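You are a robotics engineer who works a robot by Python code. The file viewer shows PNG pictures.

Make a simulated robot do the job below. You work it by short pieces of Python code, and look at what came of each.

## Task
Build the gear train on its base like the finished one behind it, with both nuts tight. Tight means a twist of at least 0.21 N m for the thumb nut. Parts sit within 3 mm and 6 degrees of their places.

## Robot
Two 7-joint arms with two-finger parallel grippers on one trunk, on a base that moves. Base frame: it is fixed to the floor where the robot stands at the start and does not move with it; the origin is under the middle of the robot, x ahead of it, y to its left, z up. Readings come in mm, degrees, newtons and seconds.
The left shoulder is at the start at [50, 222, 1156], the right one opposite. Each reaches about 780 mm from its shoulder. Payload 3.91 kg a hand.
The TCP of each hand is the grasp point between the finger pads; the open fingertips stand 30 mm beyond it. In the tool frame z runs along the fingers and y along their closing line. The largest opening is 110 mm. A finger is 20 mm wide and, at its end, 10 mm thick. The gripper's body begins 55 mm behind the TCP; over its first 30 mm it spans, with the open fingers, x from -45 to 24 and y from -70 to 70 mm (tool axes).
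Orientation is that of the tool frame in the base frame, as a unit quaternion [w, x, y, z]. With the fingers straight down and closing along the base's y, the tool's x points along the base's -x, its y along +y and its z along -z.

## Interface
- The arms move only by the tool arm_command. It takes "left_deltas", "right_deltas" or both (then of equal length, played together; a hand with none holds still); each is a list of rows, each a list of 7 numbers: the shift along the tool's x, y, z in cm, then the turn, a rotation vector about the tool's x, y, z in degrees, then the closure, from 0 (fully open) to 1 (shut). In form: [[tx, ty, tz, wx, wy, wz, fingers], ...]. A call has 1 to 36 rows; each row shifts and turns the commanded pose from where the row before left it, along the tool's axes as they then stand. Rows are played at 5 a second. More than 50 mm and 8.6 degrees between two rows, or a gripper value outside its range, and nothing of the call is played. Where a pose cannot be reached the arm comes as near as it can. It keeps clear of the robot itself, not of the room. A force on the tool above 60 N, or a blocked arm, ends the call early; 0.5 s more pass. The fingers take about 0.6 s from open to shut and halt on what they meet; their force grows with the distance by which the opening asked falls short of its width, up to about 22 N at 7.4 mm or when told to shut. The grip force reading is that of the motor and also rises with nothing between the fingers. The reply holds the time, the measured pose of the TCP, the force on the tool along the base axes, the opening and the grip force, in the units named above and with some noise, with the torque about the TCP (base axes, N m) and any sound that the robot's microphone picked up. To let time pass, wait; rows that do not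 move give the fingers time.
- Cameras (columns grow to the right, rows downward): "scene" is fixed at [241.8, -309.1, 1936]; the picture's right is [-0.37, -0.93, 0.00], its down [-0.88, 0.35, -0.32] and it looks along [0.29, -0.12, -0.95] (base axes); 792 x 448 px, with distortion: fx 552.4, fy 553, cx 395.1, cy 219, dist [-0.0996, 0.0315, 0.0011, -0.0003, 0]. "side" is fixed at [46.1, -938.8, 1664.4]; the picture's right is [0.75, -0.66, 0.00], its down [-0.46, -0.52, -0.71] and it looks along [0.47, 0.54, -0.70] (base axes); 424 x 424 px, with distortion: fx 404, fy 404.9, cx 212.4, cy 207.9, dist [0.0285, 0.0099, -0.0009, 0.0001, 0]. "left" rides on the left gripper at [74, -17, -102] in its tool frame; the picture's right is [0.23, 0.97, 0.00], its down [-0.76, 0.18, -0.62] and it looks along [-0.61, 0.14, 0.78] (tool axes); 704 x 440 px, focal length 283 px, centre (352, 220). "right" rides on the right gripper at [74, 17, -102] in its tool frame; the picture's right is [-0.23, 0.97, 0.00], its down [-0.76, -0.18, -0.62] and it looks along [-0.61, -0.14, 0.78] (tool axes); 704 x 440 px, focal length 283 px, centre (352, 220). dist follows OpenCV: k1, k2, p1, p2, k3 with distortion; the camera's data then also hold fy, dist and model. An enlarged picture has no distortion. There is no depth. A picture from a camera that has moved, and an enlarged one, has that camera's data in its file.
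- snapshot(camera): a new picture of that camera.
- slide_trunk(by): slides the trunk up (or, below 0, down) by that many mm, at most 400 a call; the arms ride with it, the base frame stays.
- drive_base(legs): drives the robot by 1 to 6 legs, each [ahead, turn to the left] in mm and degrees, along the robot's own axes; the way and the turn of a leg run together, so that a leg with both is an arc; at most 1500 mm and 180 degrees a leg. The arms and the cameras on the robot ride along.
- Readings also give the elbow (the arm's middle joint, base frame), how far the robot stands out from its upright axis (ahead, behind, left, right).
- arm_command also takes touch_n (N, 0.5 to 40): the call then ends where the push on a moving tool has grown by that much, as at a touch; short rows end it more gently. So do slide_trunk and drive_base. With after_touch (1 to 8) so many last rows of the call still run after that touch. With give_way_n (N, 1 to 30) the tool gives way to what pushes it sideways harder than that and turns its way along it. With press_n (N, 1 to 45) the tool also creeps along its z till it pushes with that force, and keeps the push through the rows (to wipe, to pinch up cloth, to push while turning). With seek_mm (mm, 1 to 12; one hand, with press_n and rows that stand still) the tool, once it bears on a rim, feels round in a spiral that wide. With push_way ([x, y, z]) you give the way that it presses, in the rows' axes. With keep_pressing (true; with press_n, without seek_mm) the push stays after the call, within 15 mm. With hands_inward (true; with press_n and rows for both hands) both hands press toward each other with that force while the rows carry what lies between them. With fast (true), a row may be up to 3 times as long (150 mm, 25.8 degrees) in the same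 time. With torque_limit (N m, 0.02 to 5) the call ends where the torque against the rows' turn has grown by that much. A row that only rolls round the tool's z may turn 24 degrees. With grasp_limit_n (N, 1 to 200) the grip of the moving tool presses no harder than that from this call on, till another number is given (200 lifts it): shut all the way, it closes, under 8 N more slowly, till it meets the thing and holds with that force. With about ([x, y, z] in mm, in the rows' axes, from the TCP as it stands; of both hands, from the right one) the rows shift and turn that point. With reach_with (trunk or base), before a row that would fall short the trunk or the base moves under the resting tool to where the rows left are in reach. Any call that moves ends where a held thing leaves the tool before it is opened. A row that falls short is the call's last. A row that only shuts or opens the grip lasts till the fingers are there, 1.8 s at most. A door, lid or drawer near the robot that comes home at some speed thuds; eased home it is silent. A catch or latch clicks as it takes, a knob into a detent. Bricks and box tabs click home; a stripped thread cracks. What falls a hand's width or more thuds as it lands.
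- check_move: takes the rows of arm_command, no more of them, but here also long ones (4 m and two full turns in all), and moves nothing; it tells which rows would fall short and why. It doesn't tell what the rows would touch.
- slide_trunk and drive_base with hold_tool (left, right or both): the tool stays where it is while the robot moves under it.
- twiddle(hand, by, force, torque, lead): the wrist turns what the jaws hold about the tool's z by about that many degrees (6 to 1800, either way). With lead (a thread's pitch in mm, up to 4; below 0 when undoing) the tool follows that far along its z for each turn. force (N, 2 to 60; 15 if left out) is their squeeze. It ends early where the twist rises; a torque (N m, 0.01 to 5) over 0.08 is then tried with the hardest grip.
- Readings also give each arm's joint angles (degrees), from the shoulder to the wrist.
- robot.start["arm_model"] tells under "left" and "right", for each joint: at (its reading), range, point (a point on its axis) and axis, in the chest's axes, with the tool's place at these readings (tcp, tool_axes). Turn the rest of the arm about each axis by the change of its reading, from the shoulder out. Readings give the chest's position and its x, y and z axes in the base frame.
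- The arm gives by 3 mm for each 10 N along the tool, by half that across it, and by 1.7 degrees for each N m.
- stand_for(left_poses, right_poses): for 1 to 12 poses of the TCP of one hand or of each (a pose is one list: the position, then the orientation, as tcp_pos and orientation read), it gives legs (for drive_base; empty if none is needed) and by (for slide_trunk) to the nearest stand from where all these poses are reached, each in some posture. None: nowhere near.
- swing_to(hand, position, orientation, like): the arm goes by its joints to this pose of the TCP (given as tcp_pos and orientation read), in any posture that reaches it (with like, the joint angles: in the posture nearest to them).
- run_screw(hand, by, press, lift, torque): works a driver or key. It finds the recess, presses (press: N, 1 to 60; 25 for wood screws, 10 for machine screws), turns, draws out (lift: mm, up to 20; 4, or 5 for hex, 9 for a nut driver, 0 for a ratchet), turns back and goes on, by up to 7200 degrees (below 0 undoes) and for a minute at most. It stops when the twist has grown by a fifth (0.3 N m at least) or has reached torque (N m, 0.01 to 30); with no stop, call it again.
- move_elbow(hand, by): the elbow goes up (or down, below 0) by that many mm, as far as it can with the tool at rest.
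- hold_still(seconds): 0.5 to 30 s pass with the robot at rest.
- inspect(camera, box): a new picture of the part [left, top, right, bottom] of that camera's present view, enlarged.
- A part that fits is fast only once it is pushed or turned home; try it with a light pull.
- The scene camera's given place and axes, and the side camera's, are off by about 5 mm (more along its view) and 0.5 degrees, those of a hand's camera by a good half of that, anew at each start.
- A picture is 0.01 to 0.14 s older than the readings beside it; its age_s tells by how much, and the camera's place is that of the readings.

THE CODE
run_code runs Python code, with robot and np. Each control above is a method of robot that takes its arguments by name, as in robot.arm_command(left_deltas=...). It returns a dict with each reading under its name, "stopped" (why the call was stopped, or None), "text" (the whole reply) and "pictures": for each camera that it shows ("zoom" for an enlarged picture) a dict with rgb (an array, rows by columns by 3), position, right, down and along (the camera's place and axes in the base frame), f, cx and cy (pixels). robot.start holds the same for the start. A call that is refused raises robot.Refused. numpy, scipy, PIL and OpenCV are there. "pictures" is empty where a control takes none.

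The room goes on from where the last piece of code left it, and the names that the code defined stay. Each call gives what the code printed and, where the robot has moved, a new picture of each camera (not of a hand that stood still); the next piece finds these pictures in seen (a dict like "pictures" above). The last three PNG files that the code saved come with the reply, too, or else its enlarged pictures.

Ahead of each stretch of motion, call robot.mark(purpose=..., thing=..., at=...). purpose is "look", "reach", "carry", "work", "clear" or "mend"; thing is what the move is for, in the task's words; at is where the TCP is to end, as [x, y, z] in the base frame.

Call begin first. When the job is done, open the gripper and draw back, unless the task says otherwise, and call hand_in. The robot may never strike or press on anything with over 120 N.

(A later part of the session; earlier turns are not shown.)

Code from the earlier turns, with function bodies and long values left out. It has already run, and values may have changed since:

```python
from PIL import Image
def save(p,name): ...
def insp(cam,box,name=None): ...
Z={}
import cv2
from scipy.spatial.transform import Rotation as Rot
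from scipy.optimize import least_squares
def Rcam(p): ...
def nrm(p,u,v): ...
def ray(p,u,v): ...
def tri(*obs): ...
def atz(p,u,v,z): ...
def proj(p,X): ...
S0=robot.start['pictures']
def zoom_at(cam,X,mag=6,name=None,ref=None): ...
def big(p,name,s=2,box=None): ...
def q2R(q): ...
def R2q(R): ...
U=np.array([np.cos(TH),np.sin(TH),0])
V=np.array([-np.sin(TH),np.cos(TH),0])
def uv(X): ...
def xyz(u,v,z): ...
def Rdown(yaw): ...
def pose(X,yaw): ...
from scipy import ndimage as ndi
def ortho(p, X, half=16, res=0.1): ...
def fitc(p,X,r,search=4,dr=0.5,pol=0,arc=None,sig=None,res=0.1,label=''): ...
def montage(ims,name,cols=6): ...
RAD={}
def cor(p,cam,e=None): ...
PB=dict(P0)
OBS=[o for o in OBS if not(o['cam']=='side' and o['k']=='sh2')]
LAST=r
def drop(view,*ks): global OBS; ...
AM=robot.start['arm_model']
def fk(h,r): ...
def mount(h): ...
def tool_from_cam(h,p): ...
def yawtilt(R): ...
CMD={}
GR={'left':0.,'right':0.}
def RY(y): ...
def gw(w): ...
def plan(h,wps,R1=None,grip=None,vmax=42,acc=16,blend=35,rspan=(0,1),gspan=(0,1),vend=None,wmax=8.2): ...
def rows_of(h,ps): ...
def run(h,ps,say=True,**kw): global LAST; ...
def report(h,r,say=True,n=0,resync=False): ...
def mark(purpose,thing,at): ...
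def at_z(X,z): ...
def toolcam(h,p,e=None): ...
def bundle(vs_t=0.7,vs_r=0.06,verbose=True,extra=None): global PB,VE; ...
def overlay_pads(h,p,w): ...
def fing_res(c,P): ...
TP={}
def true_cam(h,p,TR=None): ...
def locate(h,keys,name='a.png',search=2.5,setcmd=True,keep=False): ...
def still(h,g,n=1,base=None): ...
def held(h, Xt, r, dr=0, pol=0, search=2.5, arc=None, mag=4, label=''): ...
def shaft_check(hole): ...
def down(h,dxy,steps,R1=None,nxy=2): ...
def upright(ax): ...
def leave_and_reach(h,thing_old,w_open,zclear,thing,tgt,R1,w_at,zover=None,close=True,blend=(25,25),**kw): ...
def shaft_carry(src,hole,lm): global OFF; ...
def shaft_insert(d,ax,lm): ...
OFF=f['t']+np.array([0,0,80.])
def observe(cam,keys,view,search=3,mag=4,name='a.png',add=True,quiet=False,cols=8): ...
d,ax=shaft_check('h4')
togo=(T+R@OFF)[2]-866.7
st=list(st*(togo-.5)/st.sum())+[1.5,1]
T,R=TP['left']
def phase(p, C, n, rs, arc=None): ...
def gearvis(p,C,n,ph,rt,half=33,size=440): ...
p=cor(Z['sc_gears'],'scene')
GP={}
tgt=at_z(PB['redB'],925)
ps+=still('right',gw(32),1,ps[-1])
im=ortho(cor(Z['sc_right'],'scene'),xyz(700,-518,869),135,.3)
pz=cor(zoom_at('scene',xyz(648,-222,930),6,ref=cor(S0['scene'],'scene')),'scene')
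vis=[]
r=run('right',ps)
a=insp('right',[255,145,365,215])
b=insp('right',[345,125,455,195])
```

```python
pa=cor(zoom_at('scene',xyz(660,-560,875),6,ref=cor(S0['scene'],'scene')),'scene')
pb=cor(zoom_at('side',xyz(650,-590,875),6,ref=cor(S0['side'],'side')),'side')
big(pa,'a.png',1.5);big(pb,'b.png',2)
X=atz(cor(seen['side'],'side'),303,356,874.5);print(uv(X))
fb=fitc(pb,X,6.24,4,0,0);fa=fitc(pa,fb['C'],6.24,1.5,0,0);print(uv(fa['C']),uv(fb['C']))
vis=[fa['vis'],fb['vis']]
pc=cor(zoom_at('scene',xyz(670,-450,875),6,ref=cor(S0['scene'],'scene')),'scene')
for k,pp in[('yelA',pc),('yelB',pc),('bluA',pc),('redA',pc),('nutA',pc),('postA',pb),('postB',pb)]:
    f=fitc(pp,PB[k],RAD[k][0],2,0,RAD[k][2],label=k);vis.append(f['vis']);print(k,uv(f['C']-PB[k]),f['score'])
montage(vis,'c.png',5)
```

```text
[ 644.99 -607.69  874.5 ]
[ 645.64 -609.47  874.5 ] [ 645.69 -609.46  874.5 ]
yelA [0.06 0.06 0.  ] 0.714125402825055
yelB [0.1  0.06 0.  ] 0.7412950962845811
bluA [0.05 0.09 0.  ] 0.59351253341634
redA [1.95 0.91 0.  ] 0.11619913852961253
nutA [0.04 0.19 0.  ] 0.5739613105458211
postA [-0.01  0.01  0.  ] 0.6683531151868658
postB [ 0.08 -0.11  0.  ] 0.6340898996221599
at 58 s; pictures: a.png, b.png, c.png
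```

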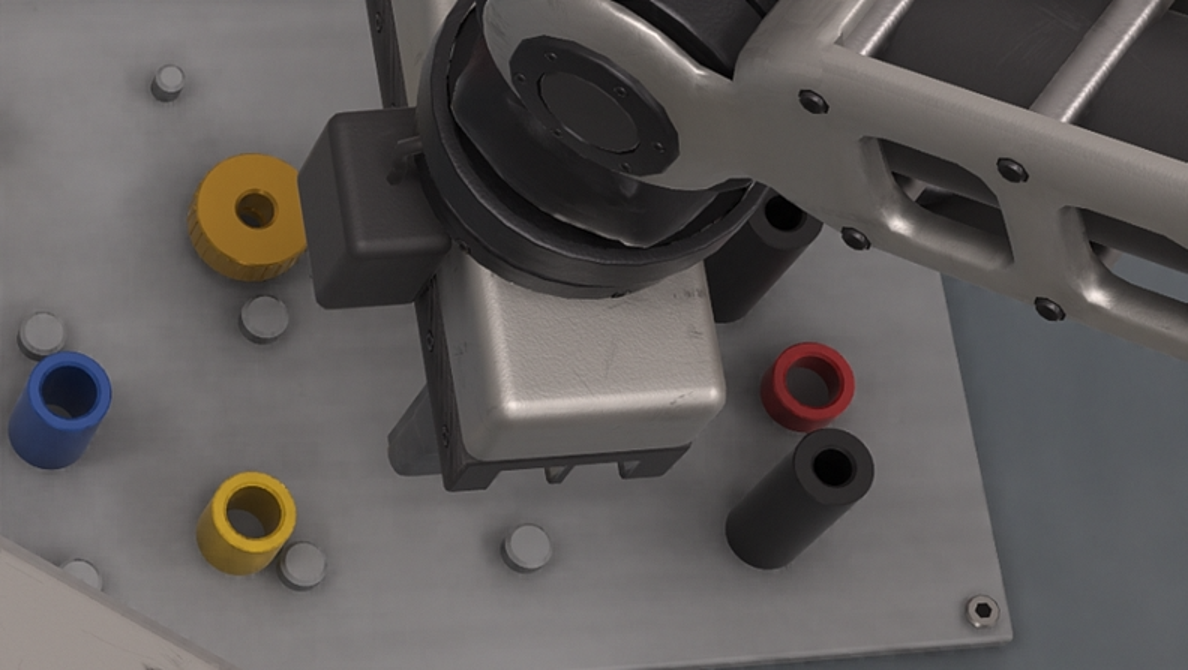

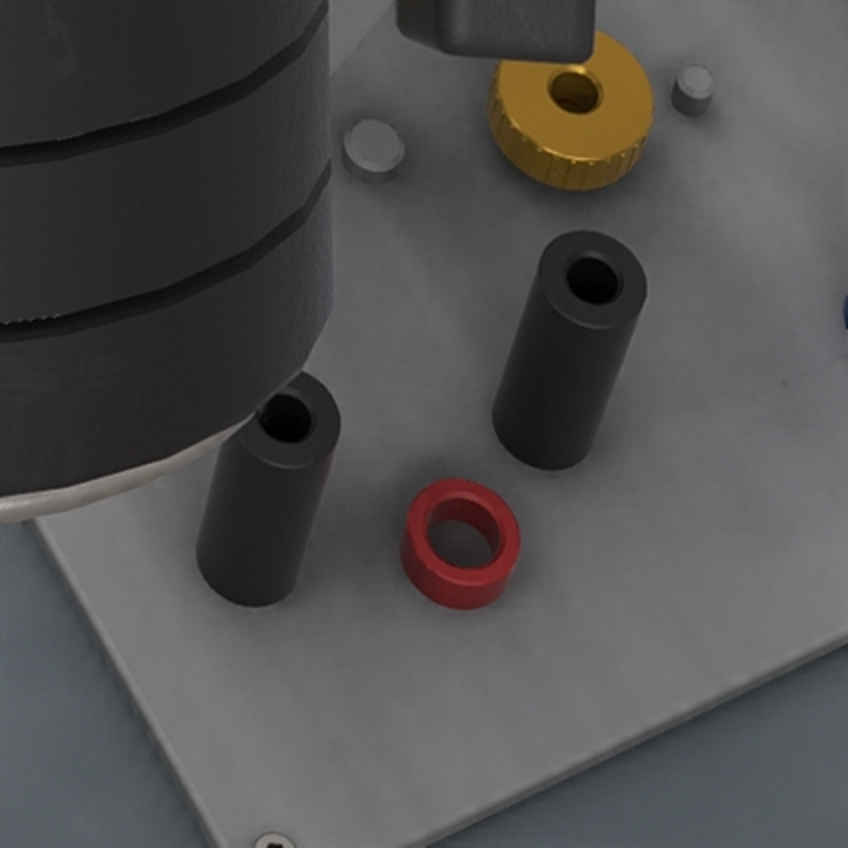

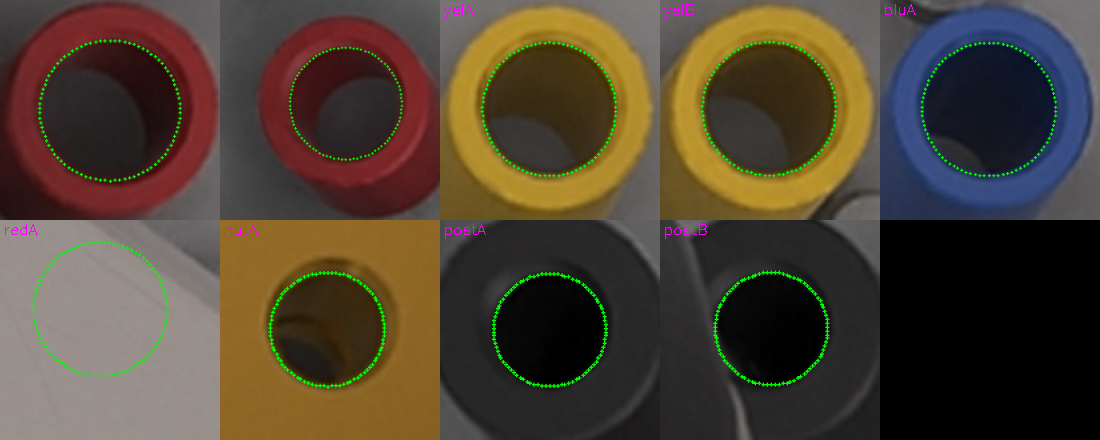

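```python
OBS=[o for o in OBS if o['k']!='redB'];PB['redB']=(fa['C']+fb['C'])/2
tgt=at_z(PB['yelB'],922);c=CMD['right'][0]
mark('reach','yellow spacer',at_z(tgt,902))
ps=plan('right',[at_z(.3*c+.7*tgt,936),tgt],RY(90),vend=9);ps+=still('right',gw(32),1,ps[-1])
r=run('right',ps)
locate('right',['nutA','nutB','yelB','bluA','redA','rs1','yelA','br2','br1','br0'],name='a.png',keep=True)
```

```text
[right 5 rows t=58.7] stop=None cmd [ 622.   -473.75  922.  ] cam [ 622.01 -474.45  923.72] read [ 622.21 -474.25  922.5 ] ori [89.85  0.47  0.21] 
    F [-0.13 -0.25  0.3 ] M [ 0.03 -0.01  0.  ] w 32.2 gf 0.0 q [-51. 134.  32. 121. 100. -54. -33.] chest z 1157.2
     ["right joints allow a turn about the tool's z of: [210.0, -140.0]"]
located right [ 622.52 -474.18  922.47] [89.87  0.42  0.17] minus cmd [ 0.52 -0.43  0.47] [-0.13  0.42  0.17] minus cam [ 0.51  0.27 -1.25] {'nutA': 0.05, 'nutB': 0.03, 'yelB': 0.06, 'bluA': 0.04, 'redA': 0.07, 'yelA': 0.01, 'br2': 0.01, 'br1': 0.04, 'br0': 0.03}
at 59 s; pictures: scene, right, side, a.png
```

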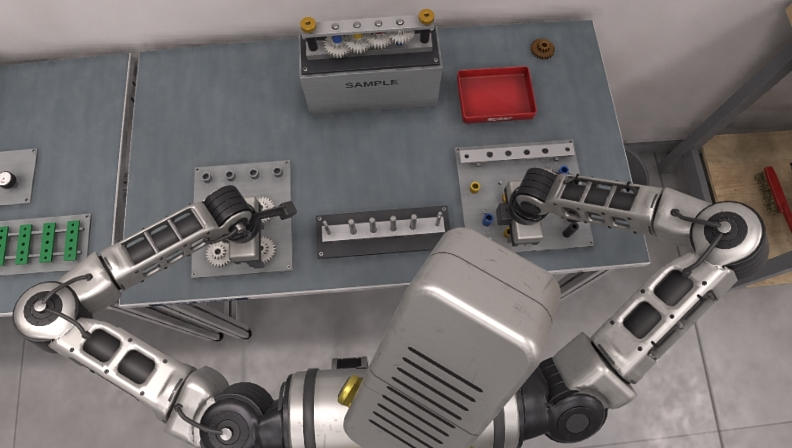

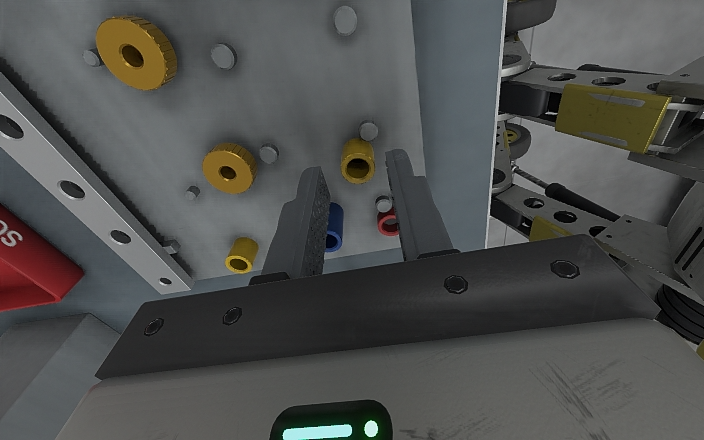

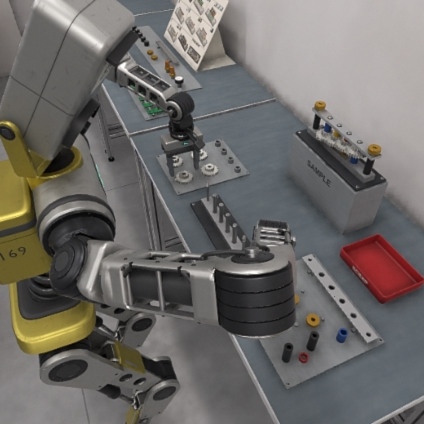

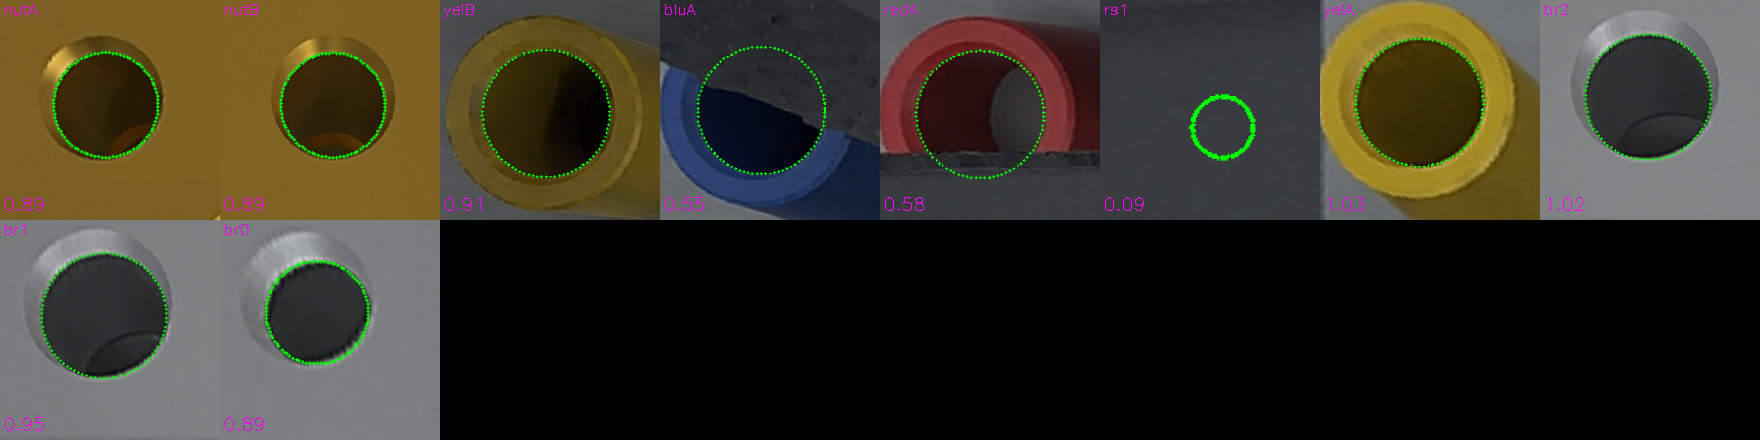

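```python
ZT=864.8
def blendR(Ra,Rb,f): return Ra@Rot.from_rotvec(Rot.from_matrix(Ra.T@Rb).as_rotvec()*f).as_matrix()
def grip(h,k,ztip,lm,thing,shift=(0,0),yaw=90):
    global TOP,BOT
    tgt=at_z(PB[k],ZT+ztip+30)+xyz(*shift,0)
    mark('reach',thing,tgt)
    CMD[h]=(CMD[h][0],blendR(CMD[h][1],RY(yaw),.4))
    ps=plan(h,[tgt],RY(yaw),acc=10,vend=5);ps+=still(h,1.,1,ps[-1])
    r=run(h,ps)
    locate(h,lm,name=None,setcmd=False)
    T,R=TP[h];t0=R.T@(PB[k]-T);f=held(h,t0,RAD[k][0],0,RAD[k][2]);TOP=f['t']
    BOT=TOP+np.array([(R.T@[0,0,-1])[0],0,1])*(PB[k][2]-ZT);print('top expected',t0,'seen',TOP,round(f['score'],2),'bot',BOT)
    return r
def carry(h,k,dest,thing,zseat,lm,hover=8,zfly=974,yaw=90,via=None):
    global TOP,BOT
    c=CMD[h][0];tgt=PB[dest]+[0,0,hover]-RY(yaw)@BOT;zf=zfly+BOT[2]
    mark('carry',thing,at_z(tgt,zseat+BOT[2]))
    ps=plan(h,[at_z(c,zf+4),at_z(tgt,zf),tgt],RY(yaw),blend=[via or 55,18],vend=9,rspan=(.25,.9));ps+=still(h,1.,1,ps[-1])
    r=run(h,ps)
    return aim(h,k,dest,lm)
def aim(h,k,dest,lm):
    global TOP,BOT
    locate(h,lm,name='a.png')
    T,R=TP[h];f=held(h,TOP,RAD[k][0],0,RAD[k][2]);print('moved in hand',f['t']-TOP,round(f['score'],2));BOT=BOT+f['t']-TOP;TOP=f['t']
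    d=PB[dest]-(T+R@BOT);print('dest-bottom',uv(d));big(f['p'],'b.png',1)
    return d
r=grip('right','yelB',7.7,['nutA','nutB','yelA','br1','br0'],'yellow spacer')
assert 15<r['right_gripper_width']<20
d=carry('right','yelB','t3','yellow spacer',883,['t4','stR','bs2','bs3','t2','t1','bs1','bs4'])
```

```text
[right 5 rows t=60.3] stop=None cmd [ 622.   -473.75  902.5 ] cam [ 622.16 -472.77  902.77] read [ 621.78 -473.23  901.9 ] ori [90.09 -0.05  0.22] 
    F [ 0.73  0.34 -0.3 ] M [-0.    0.01  0.  ] w 17.3 gf 22.3 q [-54. 135.  31. 120.  98. -51. -32.] chest z 1157.2
     ["right joints allow a turn about the tool's z of: [210.0, -140.0]"]
located right [ 621.62 -473.11  902.07] [90.15 -0.1   0.19] minus cmd [-0.37  0.64 -0.43] [ 0.15 -0.1   0.19] minus cam [-0.54 -0.34 -0.7 ] {'nutA': 0.04, 'nutB': 0.03, 'br1': 0.01}
top expected [ 0.7  -0.4  17.46] seen [ 0.61 -0.12 17.46] 0.72 bot [ 0.68 -0.12 37.27]
[right 13 rows t=62.3] stop=None cmd [ 647.52 -241.72  992.07] cam [ 637.12 -334.81 1010.97] read [ 637.16 -333.12 1012.4 ] ori [90.04 -0.09  0.16] 
    F [ 0.05 -0.51 -0.1 ] M [0.03 0.01 0.01] w 17.3 gf 22.0 q [-66. 147.  72. 113. 106. -78. -16.] chest z 1156.7
     ['right hand out of reach, approached as far as the arm can: row 8 (row 8: joint 1, 2 at its end (1 is at the shoulder); short by 34.0 mm and 0.0 degrees)', "right joints allow a turn about the tool's z of: [180.0, -150.0]"]
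located right [ 636.88 -333.78 1012.19] [90.07 -0.03  0.23] minus cmd [-10.64 -92.06  20.12] [ 0.07 -0.03  0.23] minus cam [-0.24  1.03  1.22] {'t4': 0.13, 'stR': 0.07, 'bs2': 0.03, 'bs3': 0.05}
moved in hand [ 0.04  0.03 -0.  ] 0.39
dest-bottom [ 10.69  91.94 -28.12]
at 62 s; pictures: scene, right, side, a.png, b.png
```

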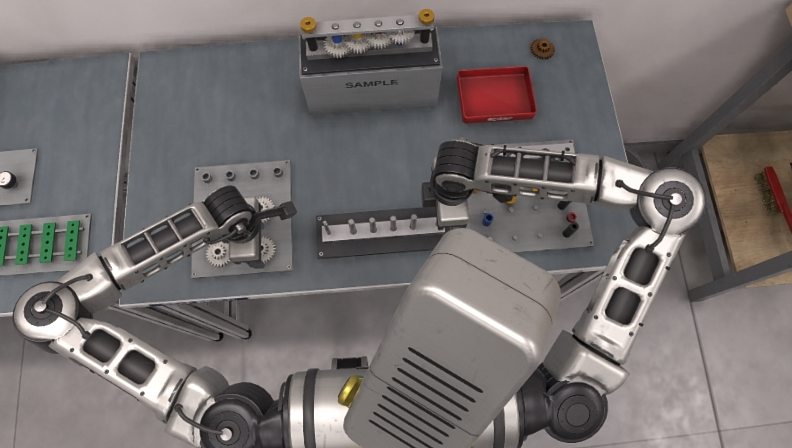

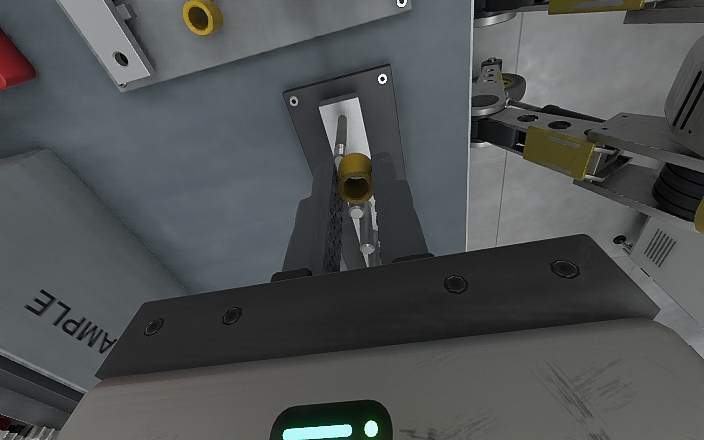

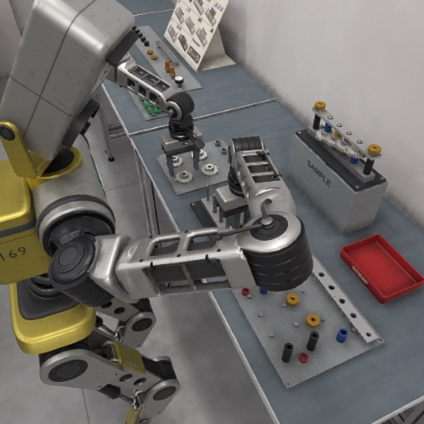

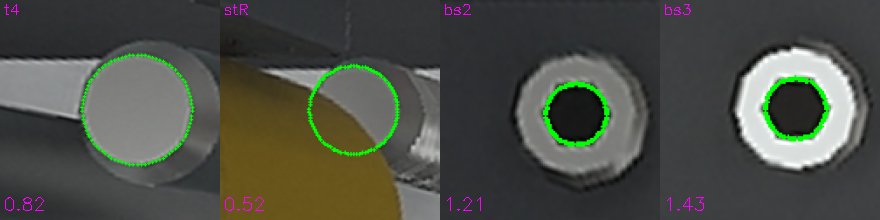

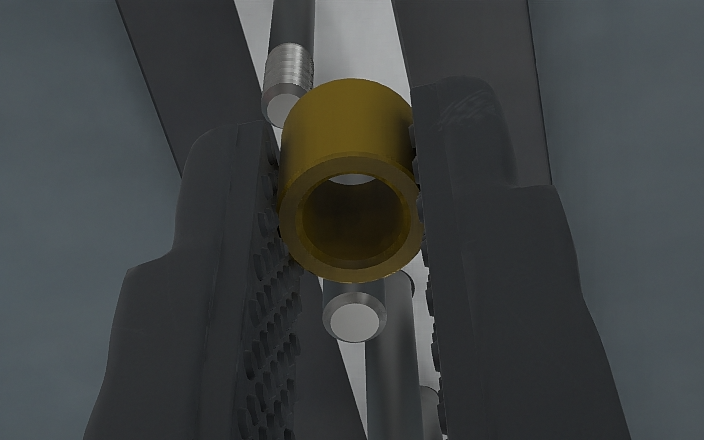

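```python
def fkq(h,q,r=None):
    r=dict(LAST if r is None else r);r[h+'_joint angles']=q;return fk(h,r)
def ik(h,T,R,q0,w=None):
    w=np.ones(7)*.002 if w is None else np.array(w)
    def f(q):
        t,r_=fkq(h,q);return np.r_[(t-T)/5,np.degrees(Rot.from_matrix(R.T@r_).as_rotvec()),(q-q0)*w]
    rg=np.array(AM[h]['range']);s=least_squares(f,np.clip(q0,rg[:,0]+.1,rg[:,1]-.1),bounds=rg.T);return s.x,np.abs(s.fun[:6]).max()
tgt=PB['t3']+[0,0,8]-RY(90)@BOT
print(robot.check_move(right_deltas=rows_of('right',plan('right',[at_z(tgt,1012),tgt],RY(90))))['text'])
qn=np.array(LAST['right_joint angles']);print(qn)
qA=np.array([qn[0]+180,180-qn[1],qn[2]-180,*qn[3:]]);print(uv(fkq('right',qA)[0]),uv(fkq('right',qn)[0]))
for nm,X in dict(t3=at_z(tgt,1050),t3low=at_z(tgt,920),stL=at_z(PB['stL'],1020),stLlow=at_z(PB['stL'],930),redB=at_z(PB['redB'],897),br=xyz(793,-517,900),bluB=at_z(PB['bluB'],905),redA=at_z(PB['redA'],897)).items():
    print(nm,*ik('right',X,RY(90),qA))
def show(qa,qb):
    for t in np.linspace(0,1,7):
        T,R=fkq('right',qa+(qb-qa)*t);print('  ',uv(T),yawtilt(R))
qE=ik('right',at_z(tgt,1050),RY(90),qA)[0]
print('direct');show(qn,qE)
qS,e=ik('right',xyz(535,-600,1060),RY(90),np.array([24,90,-18,122,106,-100,-30.]));print('sing',qS,e)
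show(qn,qS);show(qS,qE)
```

```text
right hand would fall short: row 1, 2, 3, 4, 5 (row 1: joint 1, 2 at its end (1 is at the shoulder); short by 9.0 mm and 0.0 degrees; another posture of the arm reaches the last pose; with reach_with the robot looks for a place from which the rows are in reach)
[-66.5 146.7  71.9 113.  106.5 -78.2 -16. ]
[ 636.9  -333.24 1012.17] [ 636.94 -333.33 1012.12]
t3 [ 114.76   15.97 -102.69   98.85  112.89  -81.49  -12.37] 9.523239630198077e-05
t3low [ 101.49   13.8  -111.8   100.44   98.14  -69.54   -7.85] 9.382984547983142e-05
stL [ 109.19   -8.15 -101.99   76.71  112.17  -80.76   -9.83] 0.00028390119327923455
stLlow [  99.58   -9.53 -108.25   77.24  104.17  -73.11   -7.73] 0.0002659087883785105
redB [ 105.78   73.33 -122.19  105.96   89.68  -72.41  -59.45] 0.00021656748033365146
br [  96.15   39.54 -114.58   71.26  101.59  -72.17  -61.99] 0.0003784879768772953
bluB [ 100.6    55.91 -118.03   81.65   99.05  -72.02  -68.01] 0.00033499145577025046
redA [ 103.8    48.81 -121.03  122.52   86.67  -67.86  -18.97] 0.00015630791582891054
direct
   [ 636.94 -333.33 1012.12] [90.02 -0.    0.23]
   [ 672.97 -531.37 1072.61] [57.36  7.63 -4.62]
   [ 639.35 -631.57 1061.48] [34.53 11.29  8.19]
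   [ 650.39 -583.01 1010.5 ] [27.1  11.42 28.54]
   [ 682.2  -431.69 1014.59] [40.83  0.65 39.44]
   [ 663.59 -286.62 1046.23] [ 71.08 -10.    29.2 ]
   [ 647.55 -241.69 1050.  ] [90.  0.  0.]
sing [ 34.41  99.57 -17.83 128.21 106.82 -98.19 -55.7 ] 0.0003123533030930048
   [ 636.94 -333.33 1012.12] [90.02 -0.    0.23]
   [ 651.55 -432.16 1046.59] [85.29  4.51 -9.98]
   [ 637.91 -517.27 1079.52] [ 79.63   5.06 -15.43]
   [ 606.22 -578.76 1096.2 ] [ 75.95   3.62 -15.85]
   [ 571.95 -611.8  1093.26] [ 76.1    2.01 -12.13]
   [ 547.   -617.04 1077.55] [80.77  0.92 -6.08]
   [ 535. -600. 1060.] [90.  0. -0.]
   [ 535. -600. 1060.] [90.  0. -0.]
   [ 572.74 -550.58 1039.38] [86.62  0.73 14.53]
   [ 608.45 -481.67 1035.26] [86.58 -1.7  23.56]
   [ 631.37 -403.86 1042.71] [88.47 -5.84 25.97]
   [ 639.   -330.26 1051.32] [90.99 -8.65 21.94]
   [ 639.56 -273.4  1053.04] [92.27 -7.16 12.68]
   [ 647.55 -241.69 1050.  ] [90.  0.  0.]
at 62 s; pictures: scene, side
```

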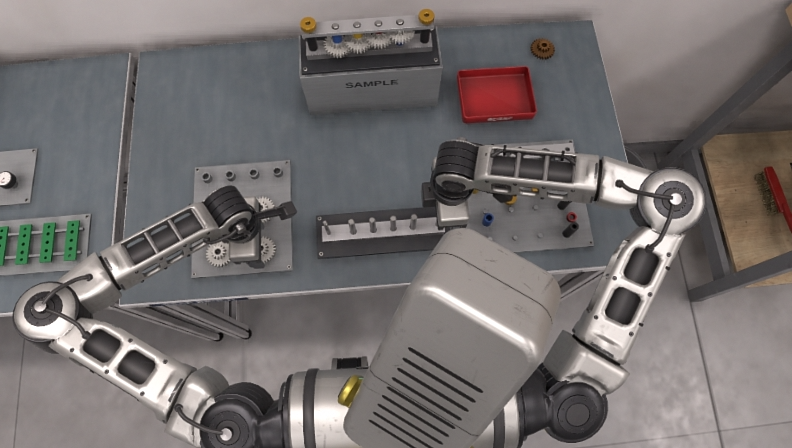

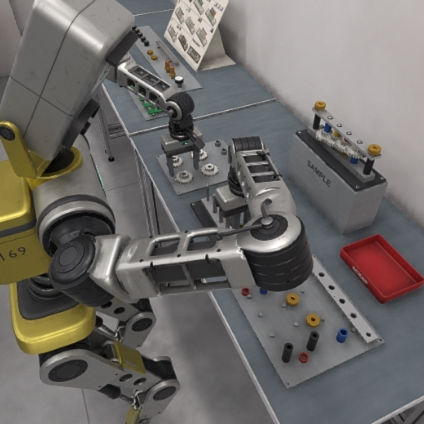

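```python
XS=xyz(545,-585,1070);qS,e=ik('right',XS,RY(90),np.array([30,90,-22,124,106,-100,-50.]));print(qS)
XE=at_z(tgt,1050)
print(min(fkq('right',qn+(qS-qn)*t)[0][2] for t in np.linspace(0,1,20)),min(fkq('right',qS+(qE-qS)*t)[0][2] for t in np.linspace(0,1,20)))
mark('mend','yellow spacer',XS)
r=robot.swing_to(hand='right',position=[float(a) for a in XS],orientation=R2q(RY(90)),like=[float(a) for a in qS]);LAST=r
CMD['right']=(XS,RY(90));report('right',r)
q1=np.array(r['right_joint angles']);zmin=min(fkq('right',q1+(qE-q1)*t)[0][2] for t in np.linspace(0,1,20));print(zmin)
assert zmin>1015
mark('carry','yellow spacer',at_z(tgt,920))
r=robot.swing_to(hand='right',position=[float(a) for a in XE],orientation=R2q(RY(90)),like=[float(a) for a in qE]);LAST=r
CMD['right']=(XE,RY(90));report('right',r)
d=aim('right','yelB','t3',['t4','stR','bs2','bs3','t2','t1','bs1','bs4','t3'])
```

```text
[  42.39   84.59  -16.85  127.28  102.94 -112.73  -48.23]
1012.124393135658 1049.9997935468732
[right 0 rows t=66.9] stop=None cmd [ 545. -585. 1070.] cam [ 544.65 -585.01 1070.42] read [ 545.71 -586.13 1071.4 ] ori [90.34  0.08 -0.15] 
    F [-0.26 -0.5  -0.1 ] M [-0.02 -0.02  0.  ] w 17.3 gf 21.8 q [  42.   84.  -16.  127.  103. -113.  -48.] chest z 1157.3
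1050.4823222932014
[right 0 rows t=70.1] stop=None cmd [ 647.55 -241.69 1050.  ] cam [ 648.59 -241.57 1050.75] read [ 647.48 -241.48 1049.4 ] ori [89.94 -0.16 -0.08] 
    F [-0.44  0.39 -0.3 ] M [ 0.02  0.02 -0.02] w 17.3 gf 21.5 q [ 114.   16. -102.   99.  112.  -82.  -12.] chest z 1156.5
located right [ 646.82 -241.33 1050.19] [90.01 -0.16 -0.17] minus cmd [-0.74  0.36  0.19] [ 0.01 -0.16 -0.17] minus cam [-1.77  0.25 -0.56] {'t4': 0.04, 't1': 0.07, 'bs1': 0.03, 't3': 0.04}
moved in hand [-1.35 -0.52 -0.01] 0.34
dest-bottom [  0.32  -1.6  -66.13]
at 70 s; pictures: scene, right, side, a.png, b.png
```

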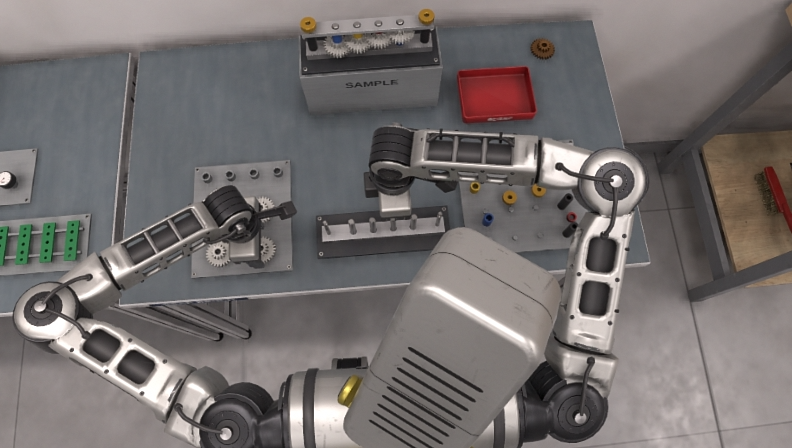

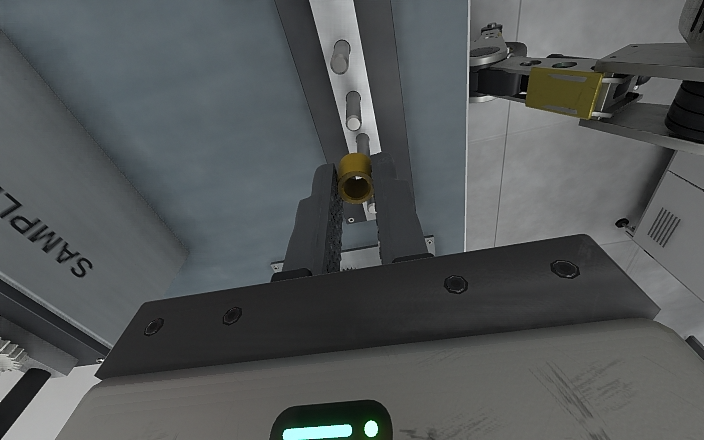

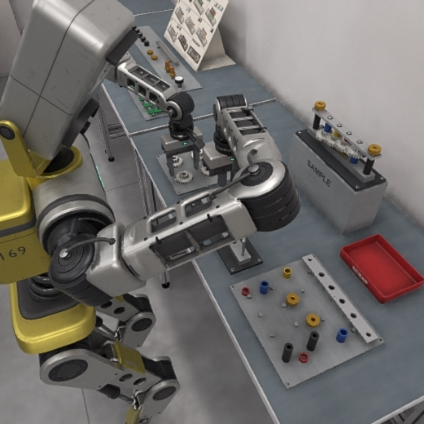

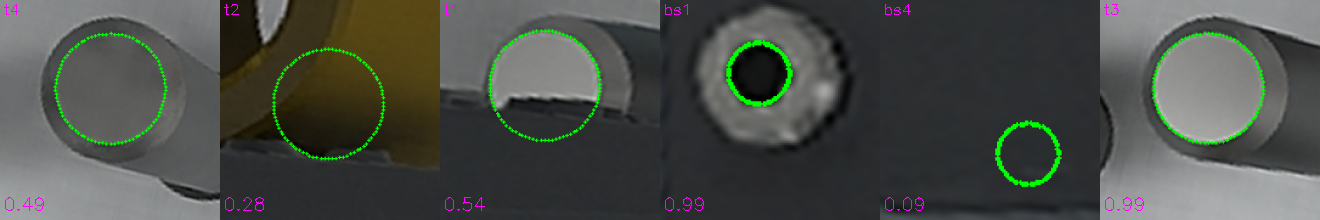

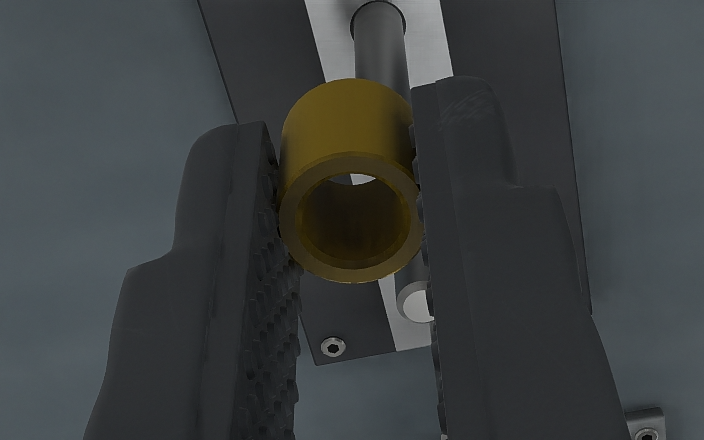

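```python
TOP=np.array([0.63,-0.1,17.46]);BOT=np.array([0.70,-0.1,37.27])
def aim(h,k,dest,lm,ro=9.3):
    locate(h,lm,name='a.png')
    T,R=TP[h];f=held(h,TOP,RAD[k][0],0,RAD[k][2],search=.6,label='top')
    arc=[(195,320)] if h=='right' else [(220,345)]
    fb=held(h,BOT-[0,0,.4],ro,0,0,search=1.5,arc=arc,label='bot')
    print('moved in hand: top',f['t']-TOP,round(f['score'],2),'bottom',fb['t']-BOT,round(fb['score'],2))
    d=PB[dest]-(T+R@BOT);print('dest-bottom',uv(d))
    Image.fromarray(np.hstack([f['p']['rgb'],np.vstack([f['vis'],fb['vis']])])).save('b.png')
    return d
def slide_on(h,d,zseat,lm,extra=1.5,touch=8,yaw=90,slow=None):
    T,R=TP[h];zb=(T+R@BOT)[2];gap=-d[2];tot=zb-zseat
    st=[(gap-1)/2]*2+[2.5,2.5];rest=tot-sum(st)-3
    n=max(1,int(np.ceil(rest/5)));st+=[rest/n]*n+[2.5,.5+extra]
    R1=blendR(R,RY(yaw),.5)
    r=run(h,down(h,d-(R1@BOT-R@BOT),st,R1),touch_n=touch)
    locate(h,lm,name=None,setcmd=bool(r['stopped']))
    T,R=TP[h];e=(T+R@BOT)[2]-zseat;print('bottom above seat',round(e,2))
    return e
ps=plan('right',[PB['t3']+[0,0,8]-RY(90)@BOT],RY(90),vend=9);ps+=still('right',1.,1,ps[-1])
r=run('right',ps)
LM=['t4','stR','bs2','bs3','t2','t1','bs1','bs4']
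d=aim('right','yelB','t3',LM)
assert np.linalg.norm(d[:2])<2.5
e=slide_on('right',d,883,['t3']+LM)
```

```text
[right 6 rows t=71.5] stop=None cmd [ 647.54 -241.7   992.07] cam [ 647.21 -243.1   991.93] read [ 648.17 -243.67  991.6 ] ori [90.03 -0.19 -0.09] 
    F [0.82 0.05 0.  ] M [ 0.03 -0.03  0.  ] w 17.3 gf 21.9 q [ 109.   16. -107.  101.  107.  -76.  -10.] chest z 1156.0
     ["right joints allow a turn about the tool's z of: [210.0, -160.0]"]
located right [ 648.45 -242.81  991.75] [90.03 -0.17 -0.17] minus cmd [ 0.91 -1.12 -0.32] [ 0.03 -0.17 -0.17] minus cam [ 1.24  0.28 -0.17] {'t4': 0.03, 't2': 0.02, 'bs1': 0.02}
moved in hand: top [ 0.01 -0.01 -0.  ] 0.41 bottom [ 0.02 -0.01 -0.4 ] 0.8
dest-bottom [-0.8   1.22 -7.68]
[right 18 rows t=75.3] stop=None cmd [ 647.6  -241.64  918.77] cam [ 648.09 -240.59  919.97] read [ 647.5  -240.53  919.8 ] ori [90.04  0.2   0.16] 
    F [-0.62 -1.35  0.7 ] M [-0.03  0.01  0.01] w 17.3 gf 22.1 q [ 102.   14. -113.  101.   99.  -68.   -8.] chest z 1155.9
     ["right joints allow a turn about the tool's z of: [200.0, -160.0]"]
located right [ 647.85 -239.91  917.45] [90.15  0.2   0.12] minus cmd [ 0.25  1.73 -1.32] [0.14 0.29 0.2 ] minus cam [-0.24  0.68 -2.52] {'t3': 0.11, 't4': 0.1}
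bottom above seat -2.82
at 75 s; pictures: scene, right, side, a.png, b.png
```

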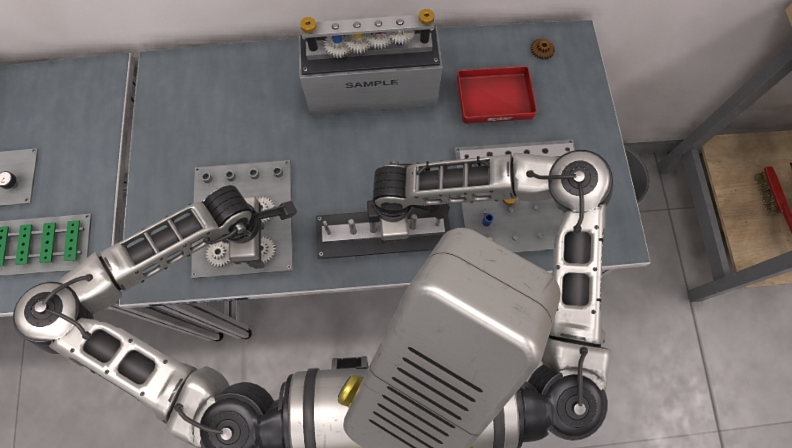

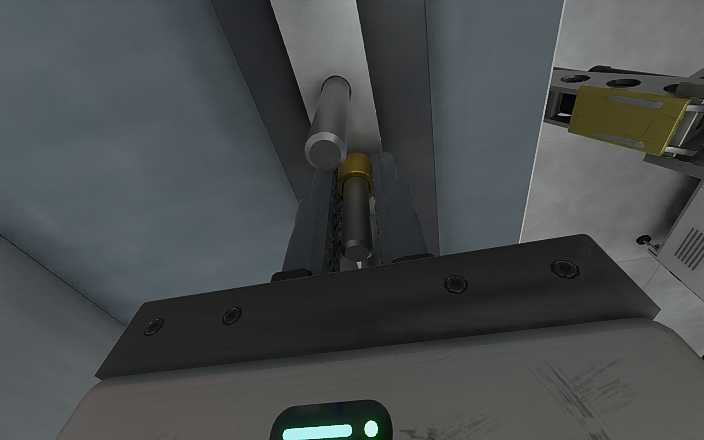

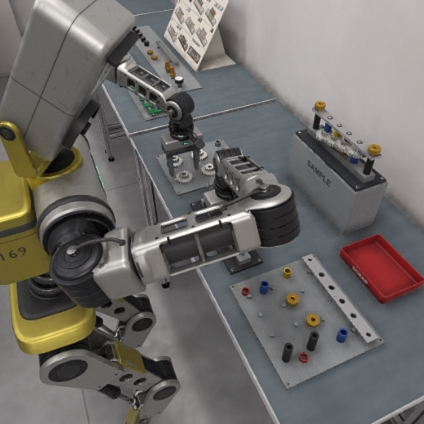

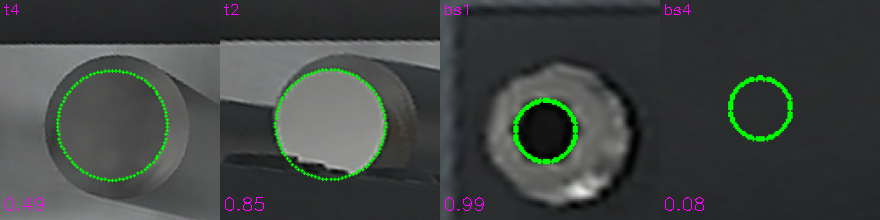

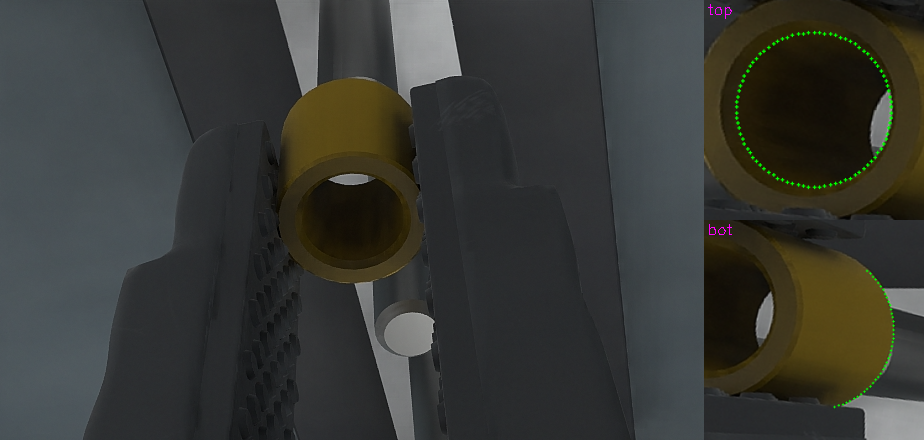

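```python
_run=run
def run(h,ps,say=True,**kw):
    if len(ps)>3:
        t=robot.check_move(**{h+'_deltas':rows_of(h,ps)})['text']
        if not t.startswith('every row'):raise RuntimeError(t)
    return _run(h,ps,say,**kw)
def slide_on(h,d,zseat,extra=1.5,touch=8,yaw=90,st=None):
    T,R=TP[h];zb=(T+R@BOT)[2];gap=-d[2];tot=zb-zseat
    if st is None:
        st=[(gap-1)/2]*2+[2.5,2.5];rest=tot-sum(st)-3
        n=max(1,int(np.ceil(rest/5)));st+=[rest/n]*n+[2.5,.5+extra]
    R1=blendR(R,RY(yaw),.5)
    r=run(h,down(h,d-(R1@BOT-R@BOT),st,R1),touch_n=touch)
    e=(2*r['T'][2]+r[h+'_tcp_pos'][2])/3-BOT[2]-zseat;print('bottom above seat',round(e,2))
    return e
CMD['right']=(CMD['right'][0]+[0,0,.5],CMD['right'][1])
r=leave_and_reach('right','yellow spacer',30,1008,'blue spacer',at_z(PB['bluA'],933),RY(90),30,close=False,blend=(20,45))
locate('right',['nutA','bluA','redA','rs1','yelA','br1','br0','bs2','bs3'],name='a.png')
```

```text
[right 13 rows t=78.8] stop=None cmd [ 650.7  -433.82  933.  ] cam [ 650.8  -433.    933.39] read [ 650.51 -431.67  933.  ] ori [90.23  0.25  0.09] 
    F [-0.03  0.1  -0.2 ] M [-0.02  0.    0.01] w 30.4 gf 0.0 q [ 106.   49. -116.  115.   94.  -73.  -28.] chest z 1156.5
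     ["right joints allow a turn about the tool's z of: [200.0, -140.0]"]
located right [ 650.89 -432.3   932.95] [90.16  0.21  0.12] minus cmd [ 0.18  1.52 -0.05] [0.16 0.21 0.12] minus cam [ 0.08  0.7  -0.45] {'nutA': 0.1, 'bluA': 0.06, 'redA': 0.05, 'rs1': 0.08, 'yelA': 0.03, 'br1': 0.07, 'br0': 0.03, 'bs2': 0.04}
at 79 s; pictures: scene, right, side, a.png
```

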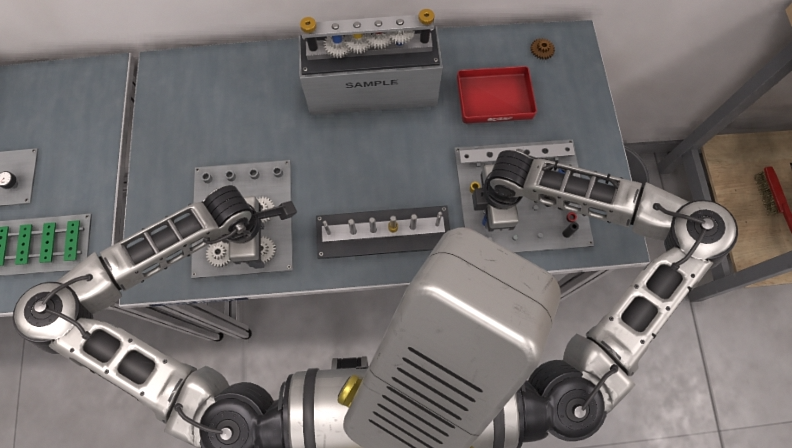

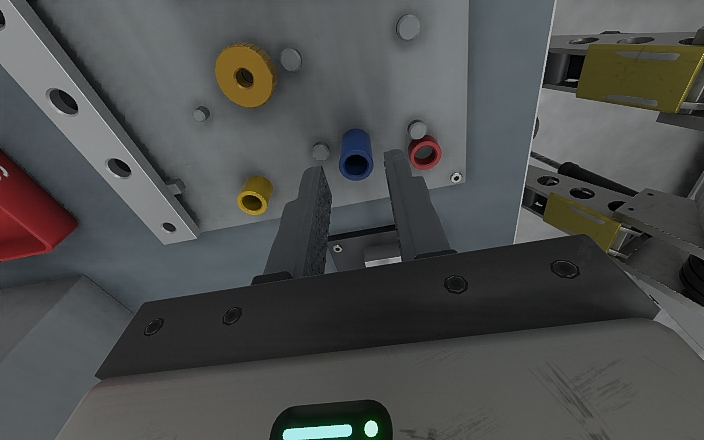

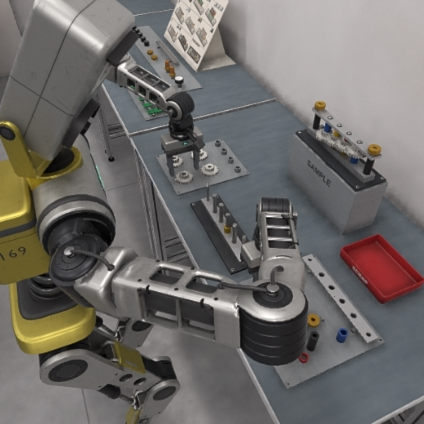

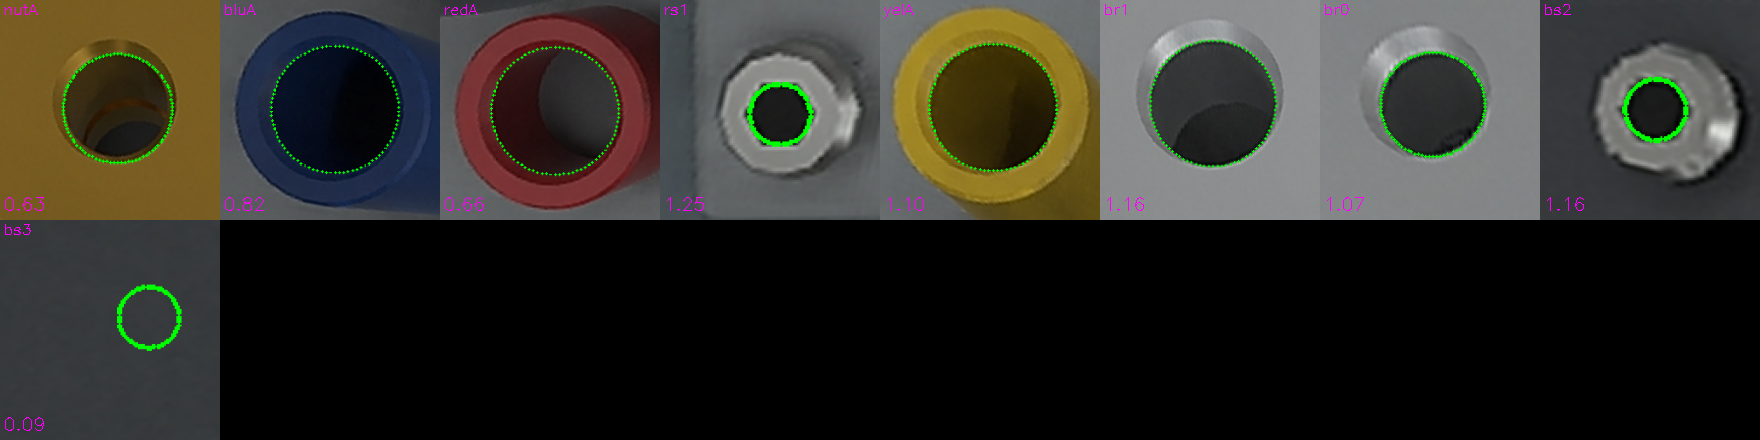

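```python
r=grip('right','bluA',12,['nutA','yelA','br1','br0','rs1','redA'],'blue spacer')
assert 15<r['right_gripper_width']<20
d=carry('right','bluA','t4','blue spacer',883,['t3','stR','bs2','bs3','t2','bs1','bs4'],via=45)
```

```text
[right 5 rows t=80.5] stop=None cmd [ 650.7  -433.82  906.8 ] cam [ 651.13 -434.27  906.01] read [ 650.88 -434.17  905.1 ] ori [90.08  0.23  0.26] 
    F [-0.41 -0.02 -0.6 ] M [ 0.    0.   -0.04] w 17.9 gf 22.2 q [ 103.   49. -118.  114.   90.  -70.  -28.] chest z 1156.5
     ["right joints allow a turn about the tool's z of: [200.0, -140.0]"]
located right [ 651.12 -434.71  905.75] [90.1   0.27  0.29] minus cmd [ 0.42 -0.89 -1.05] [0.1  0.27 0.29] minus cam [-0.02 -0.44 -0.26] {'nutA': 0.08, 'yelA': 0.04, 'br1': 0.01, 'br0': 0.03, 'rs1': 0.03, 'redA': 0.01}
top expected [-0.83  0.47 11.16] seen [-0.82 -0.11 11.16] 0.73 bot [-0.67 -0.11 40.95]
[right 11 rows t=82.8] stop=None cmd [ 647.76 -282.59  995.75] cam [ 647.42 -283.64  996.54] read [ 647.04 -283.97  996.6 ] ori [90.08  0.28  0.2 ] 
    F [0.23 0.28 0.4 ] M [ 0.01 -0.03 -0.02] w 17.9 gf 22.6 q [ 110.   24. -107.  106.  105.  -76.  -12.] chest z 1157.7
     ["right joints allow a turn about the tool's z of: [210.0, -160.0]"]
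  dropped t3 1.47
located right [ 646.08 -284.49  999.04] [90.84  0.23  0.27] minus cmd [-1.68 -1.9   3.28] [0.84 0.23 0.27] minus cam [-1.33 -0.85  2.49] {'stR': 0.07, 'bs2': 0.01, 't2': 0.07}
moved in hand: top [ 0.01 -0.   -0.  ] 0.61 bottom [-0.08  0.11 -0.4 ] 0.84
dest-bottom [  1.53   1.71 -11.29]
at 83 s; pictures: scene, right, side, a.png, b.png
```

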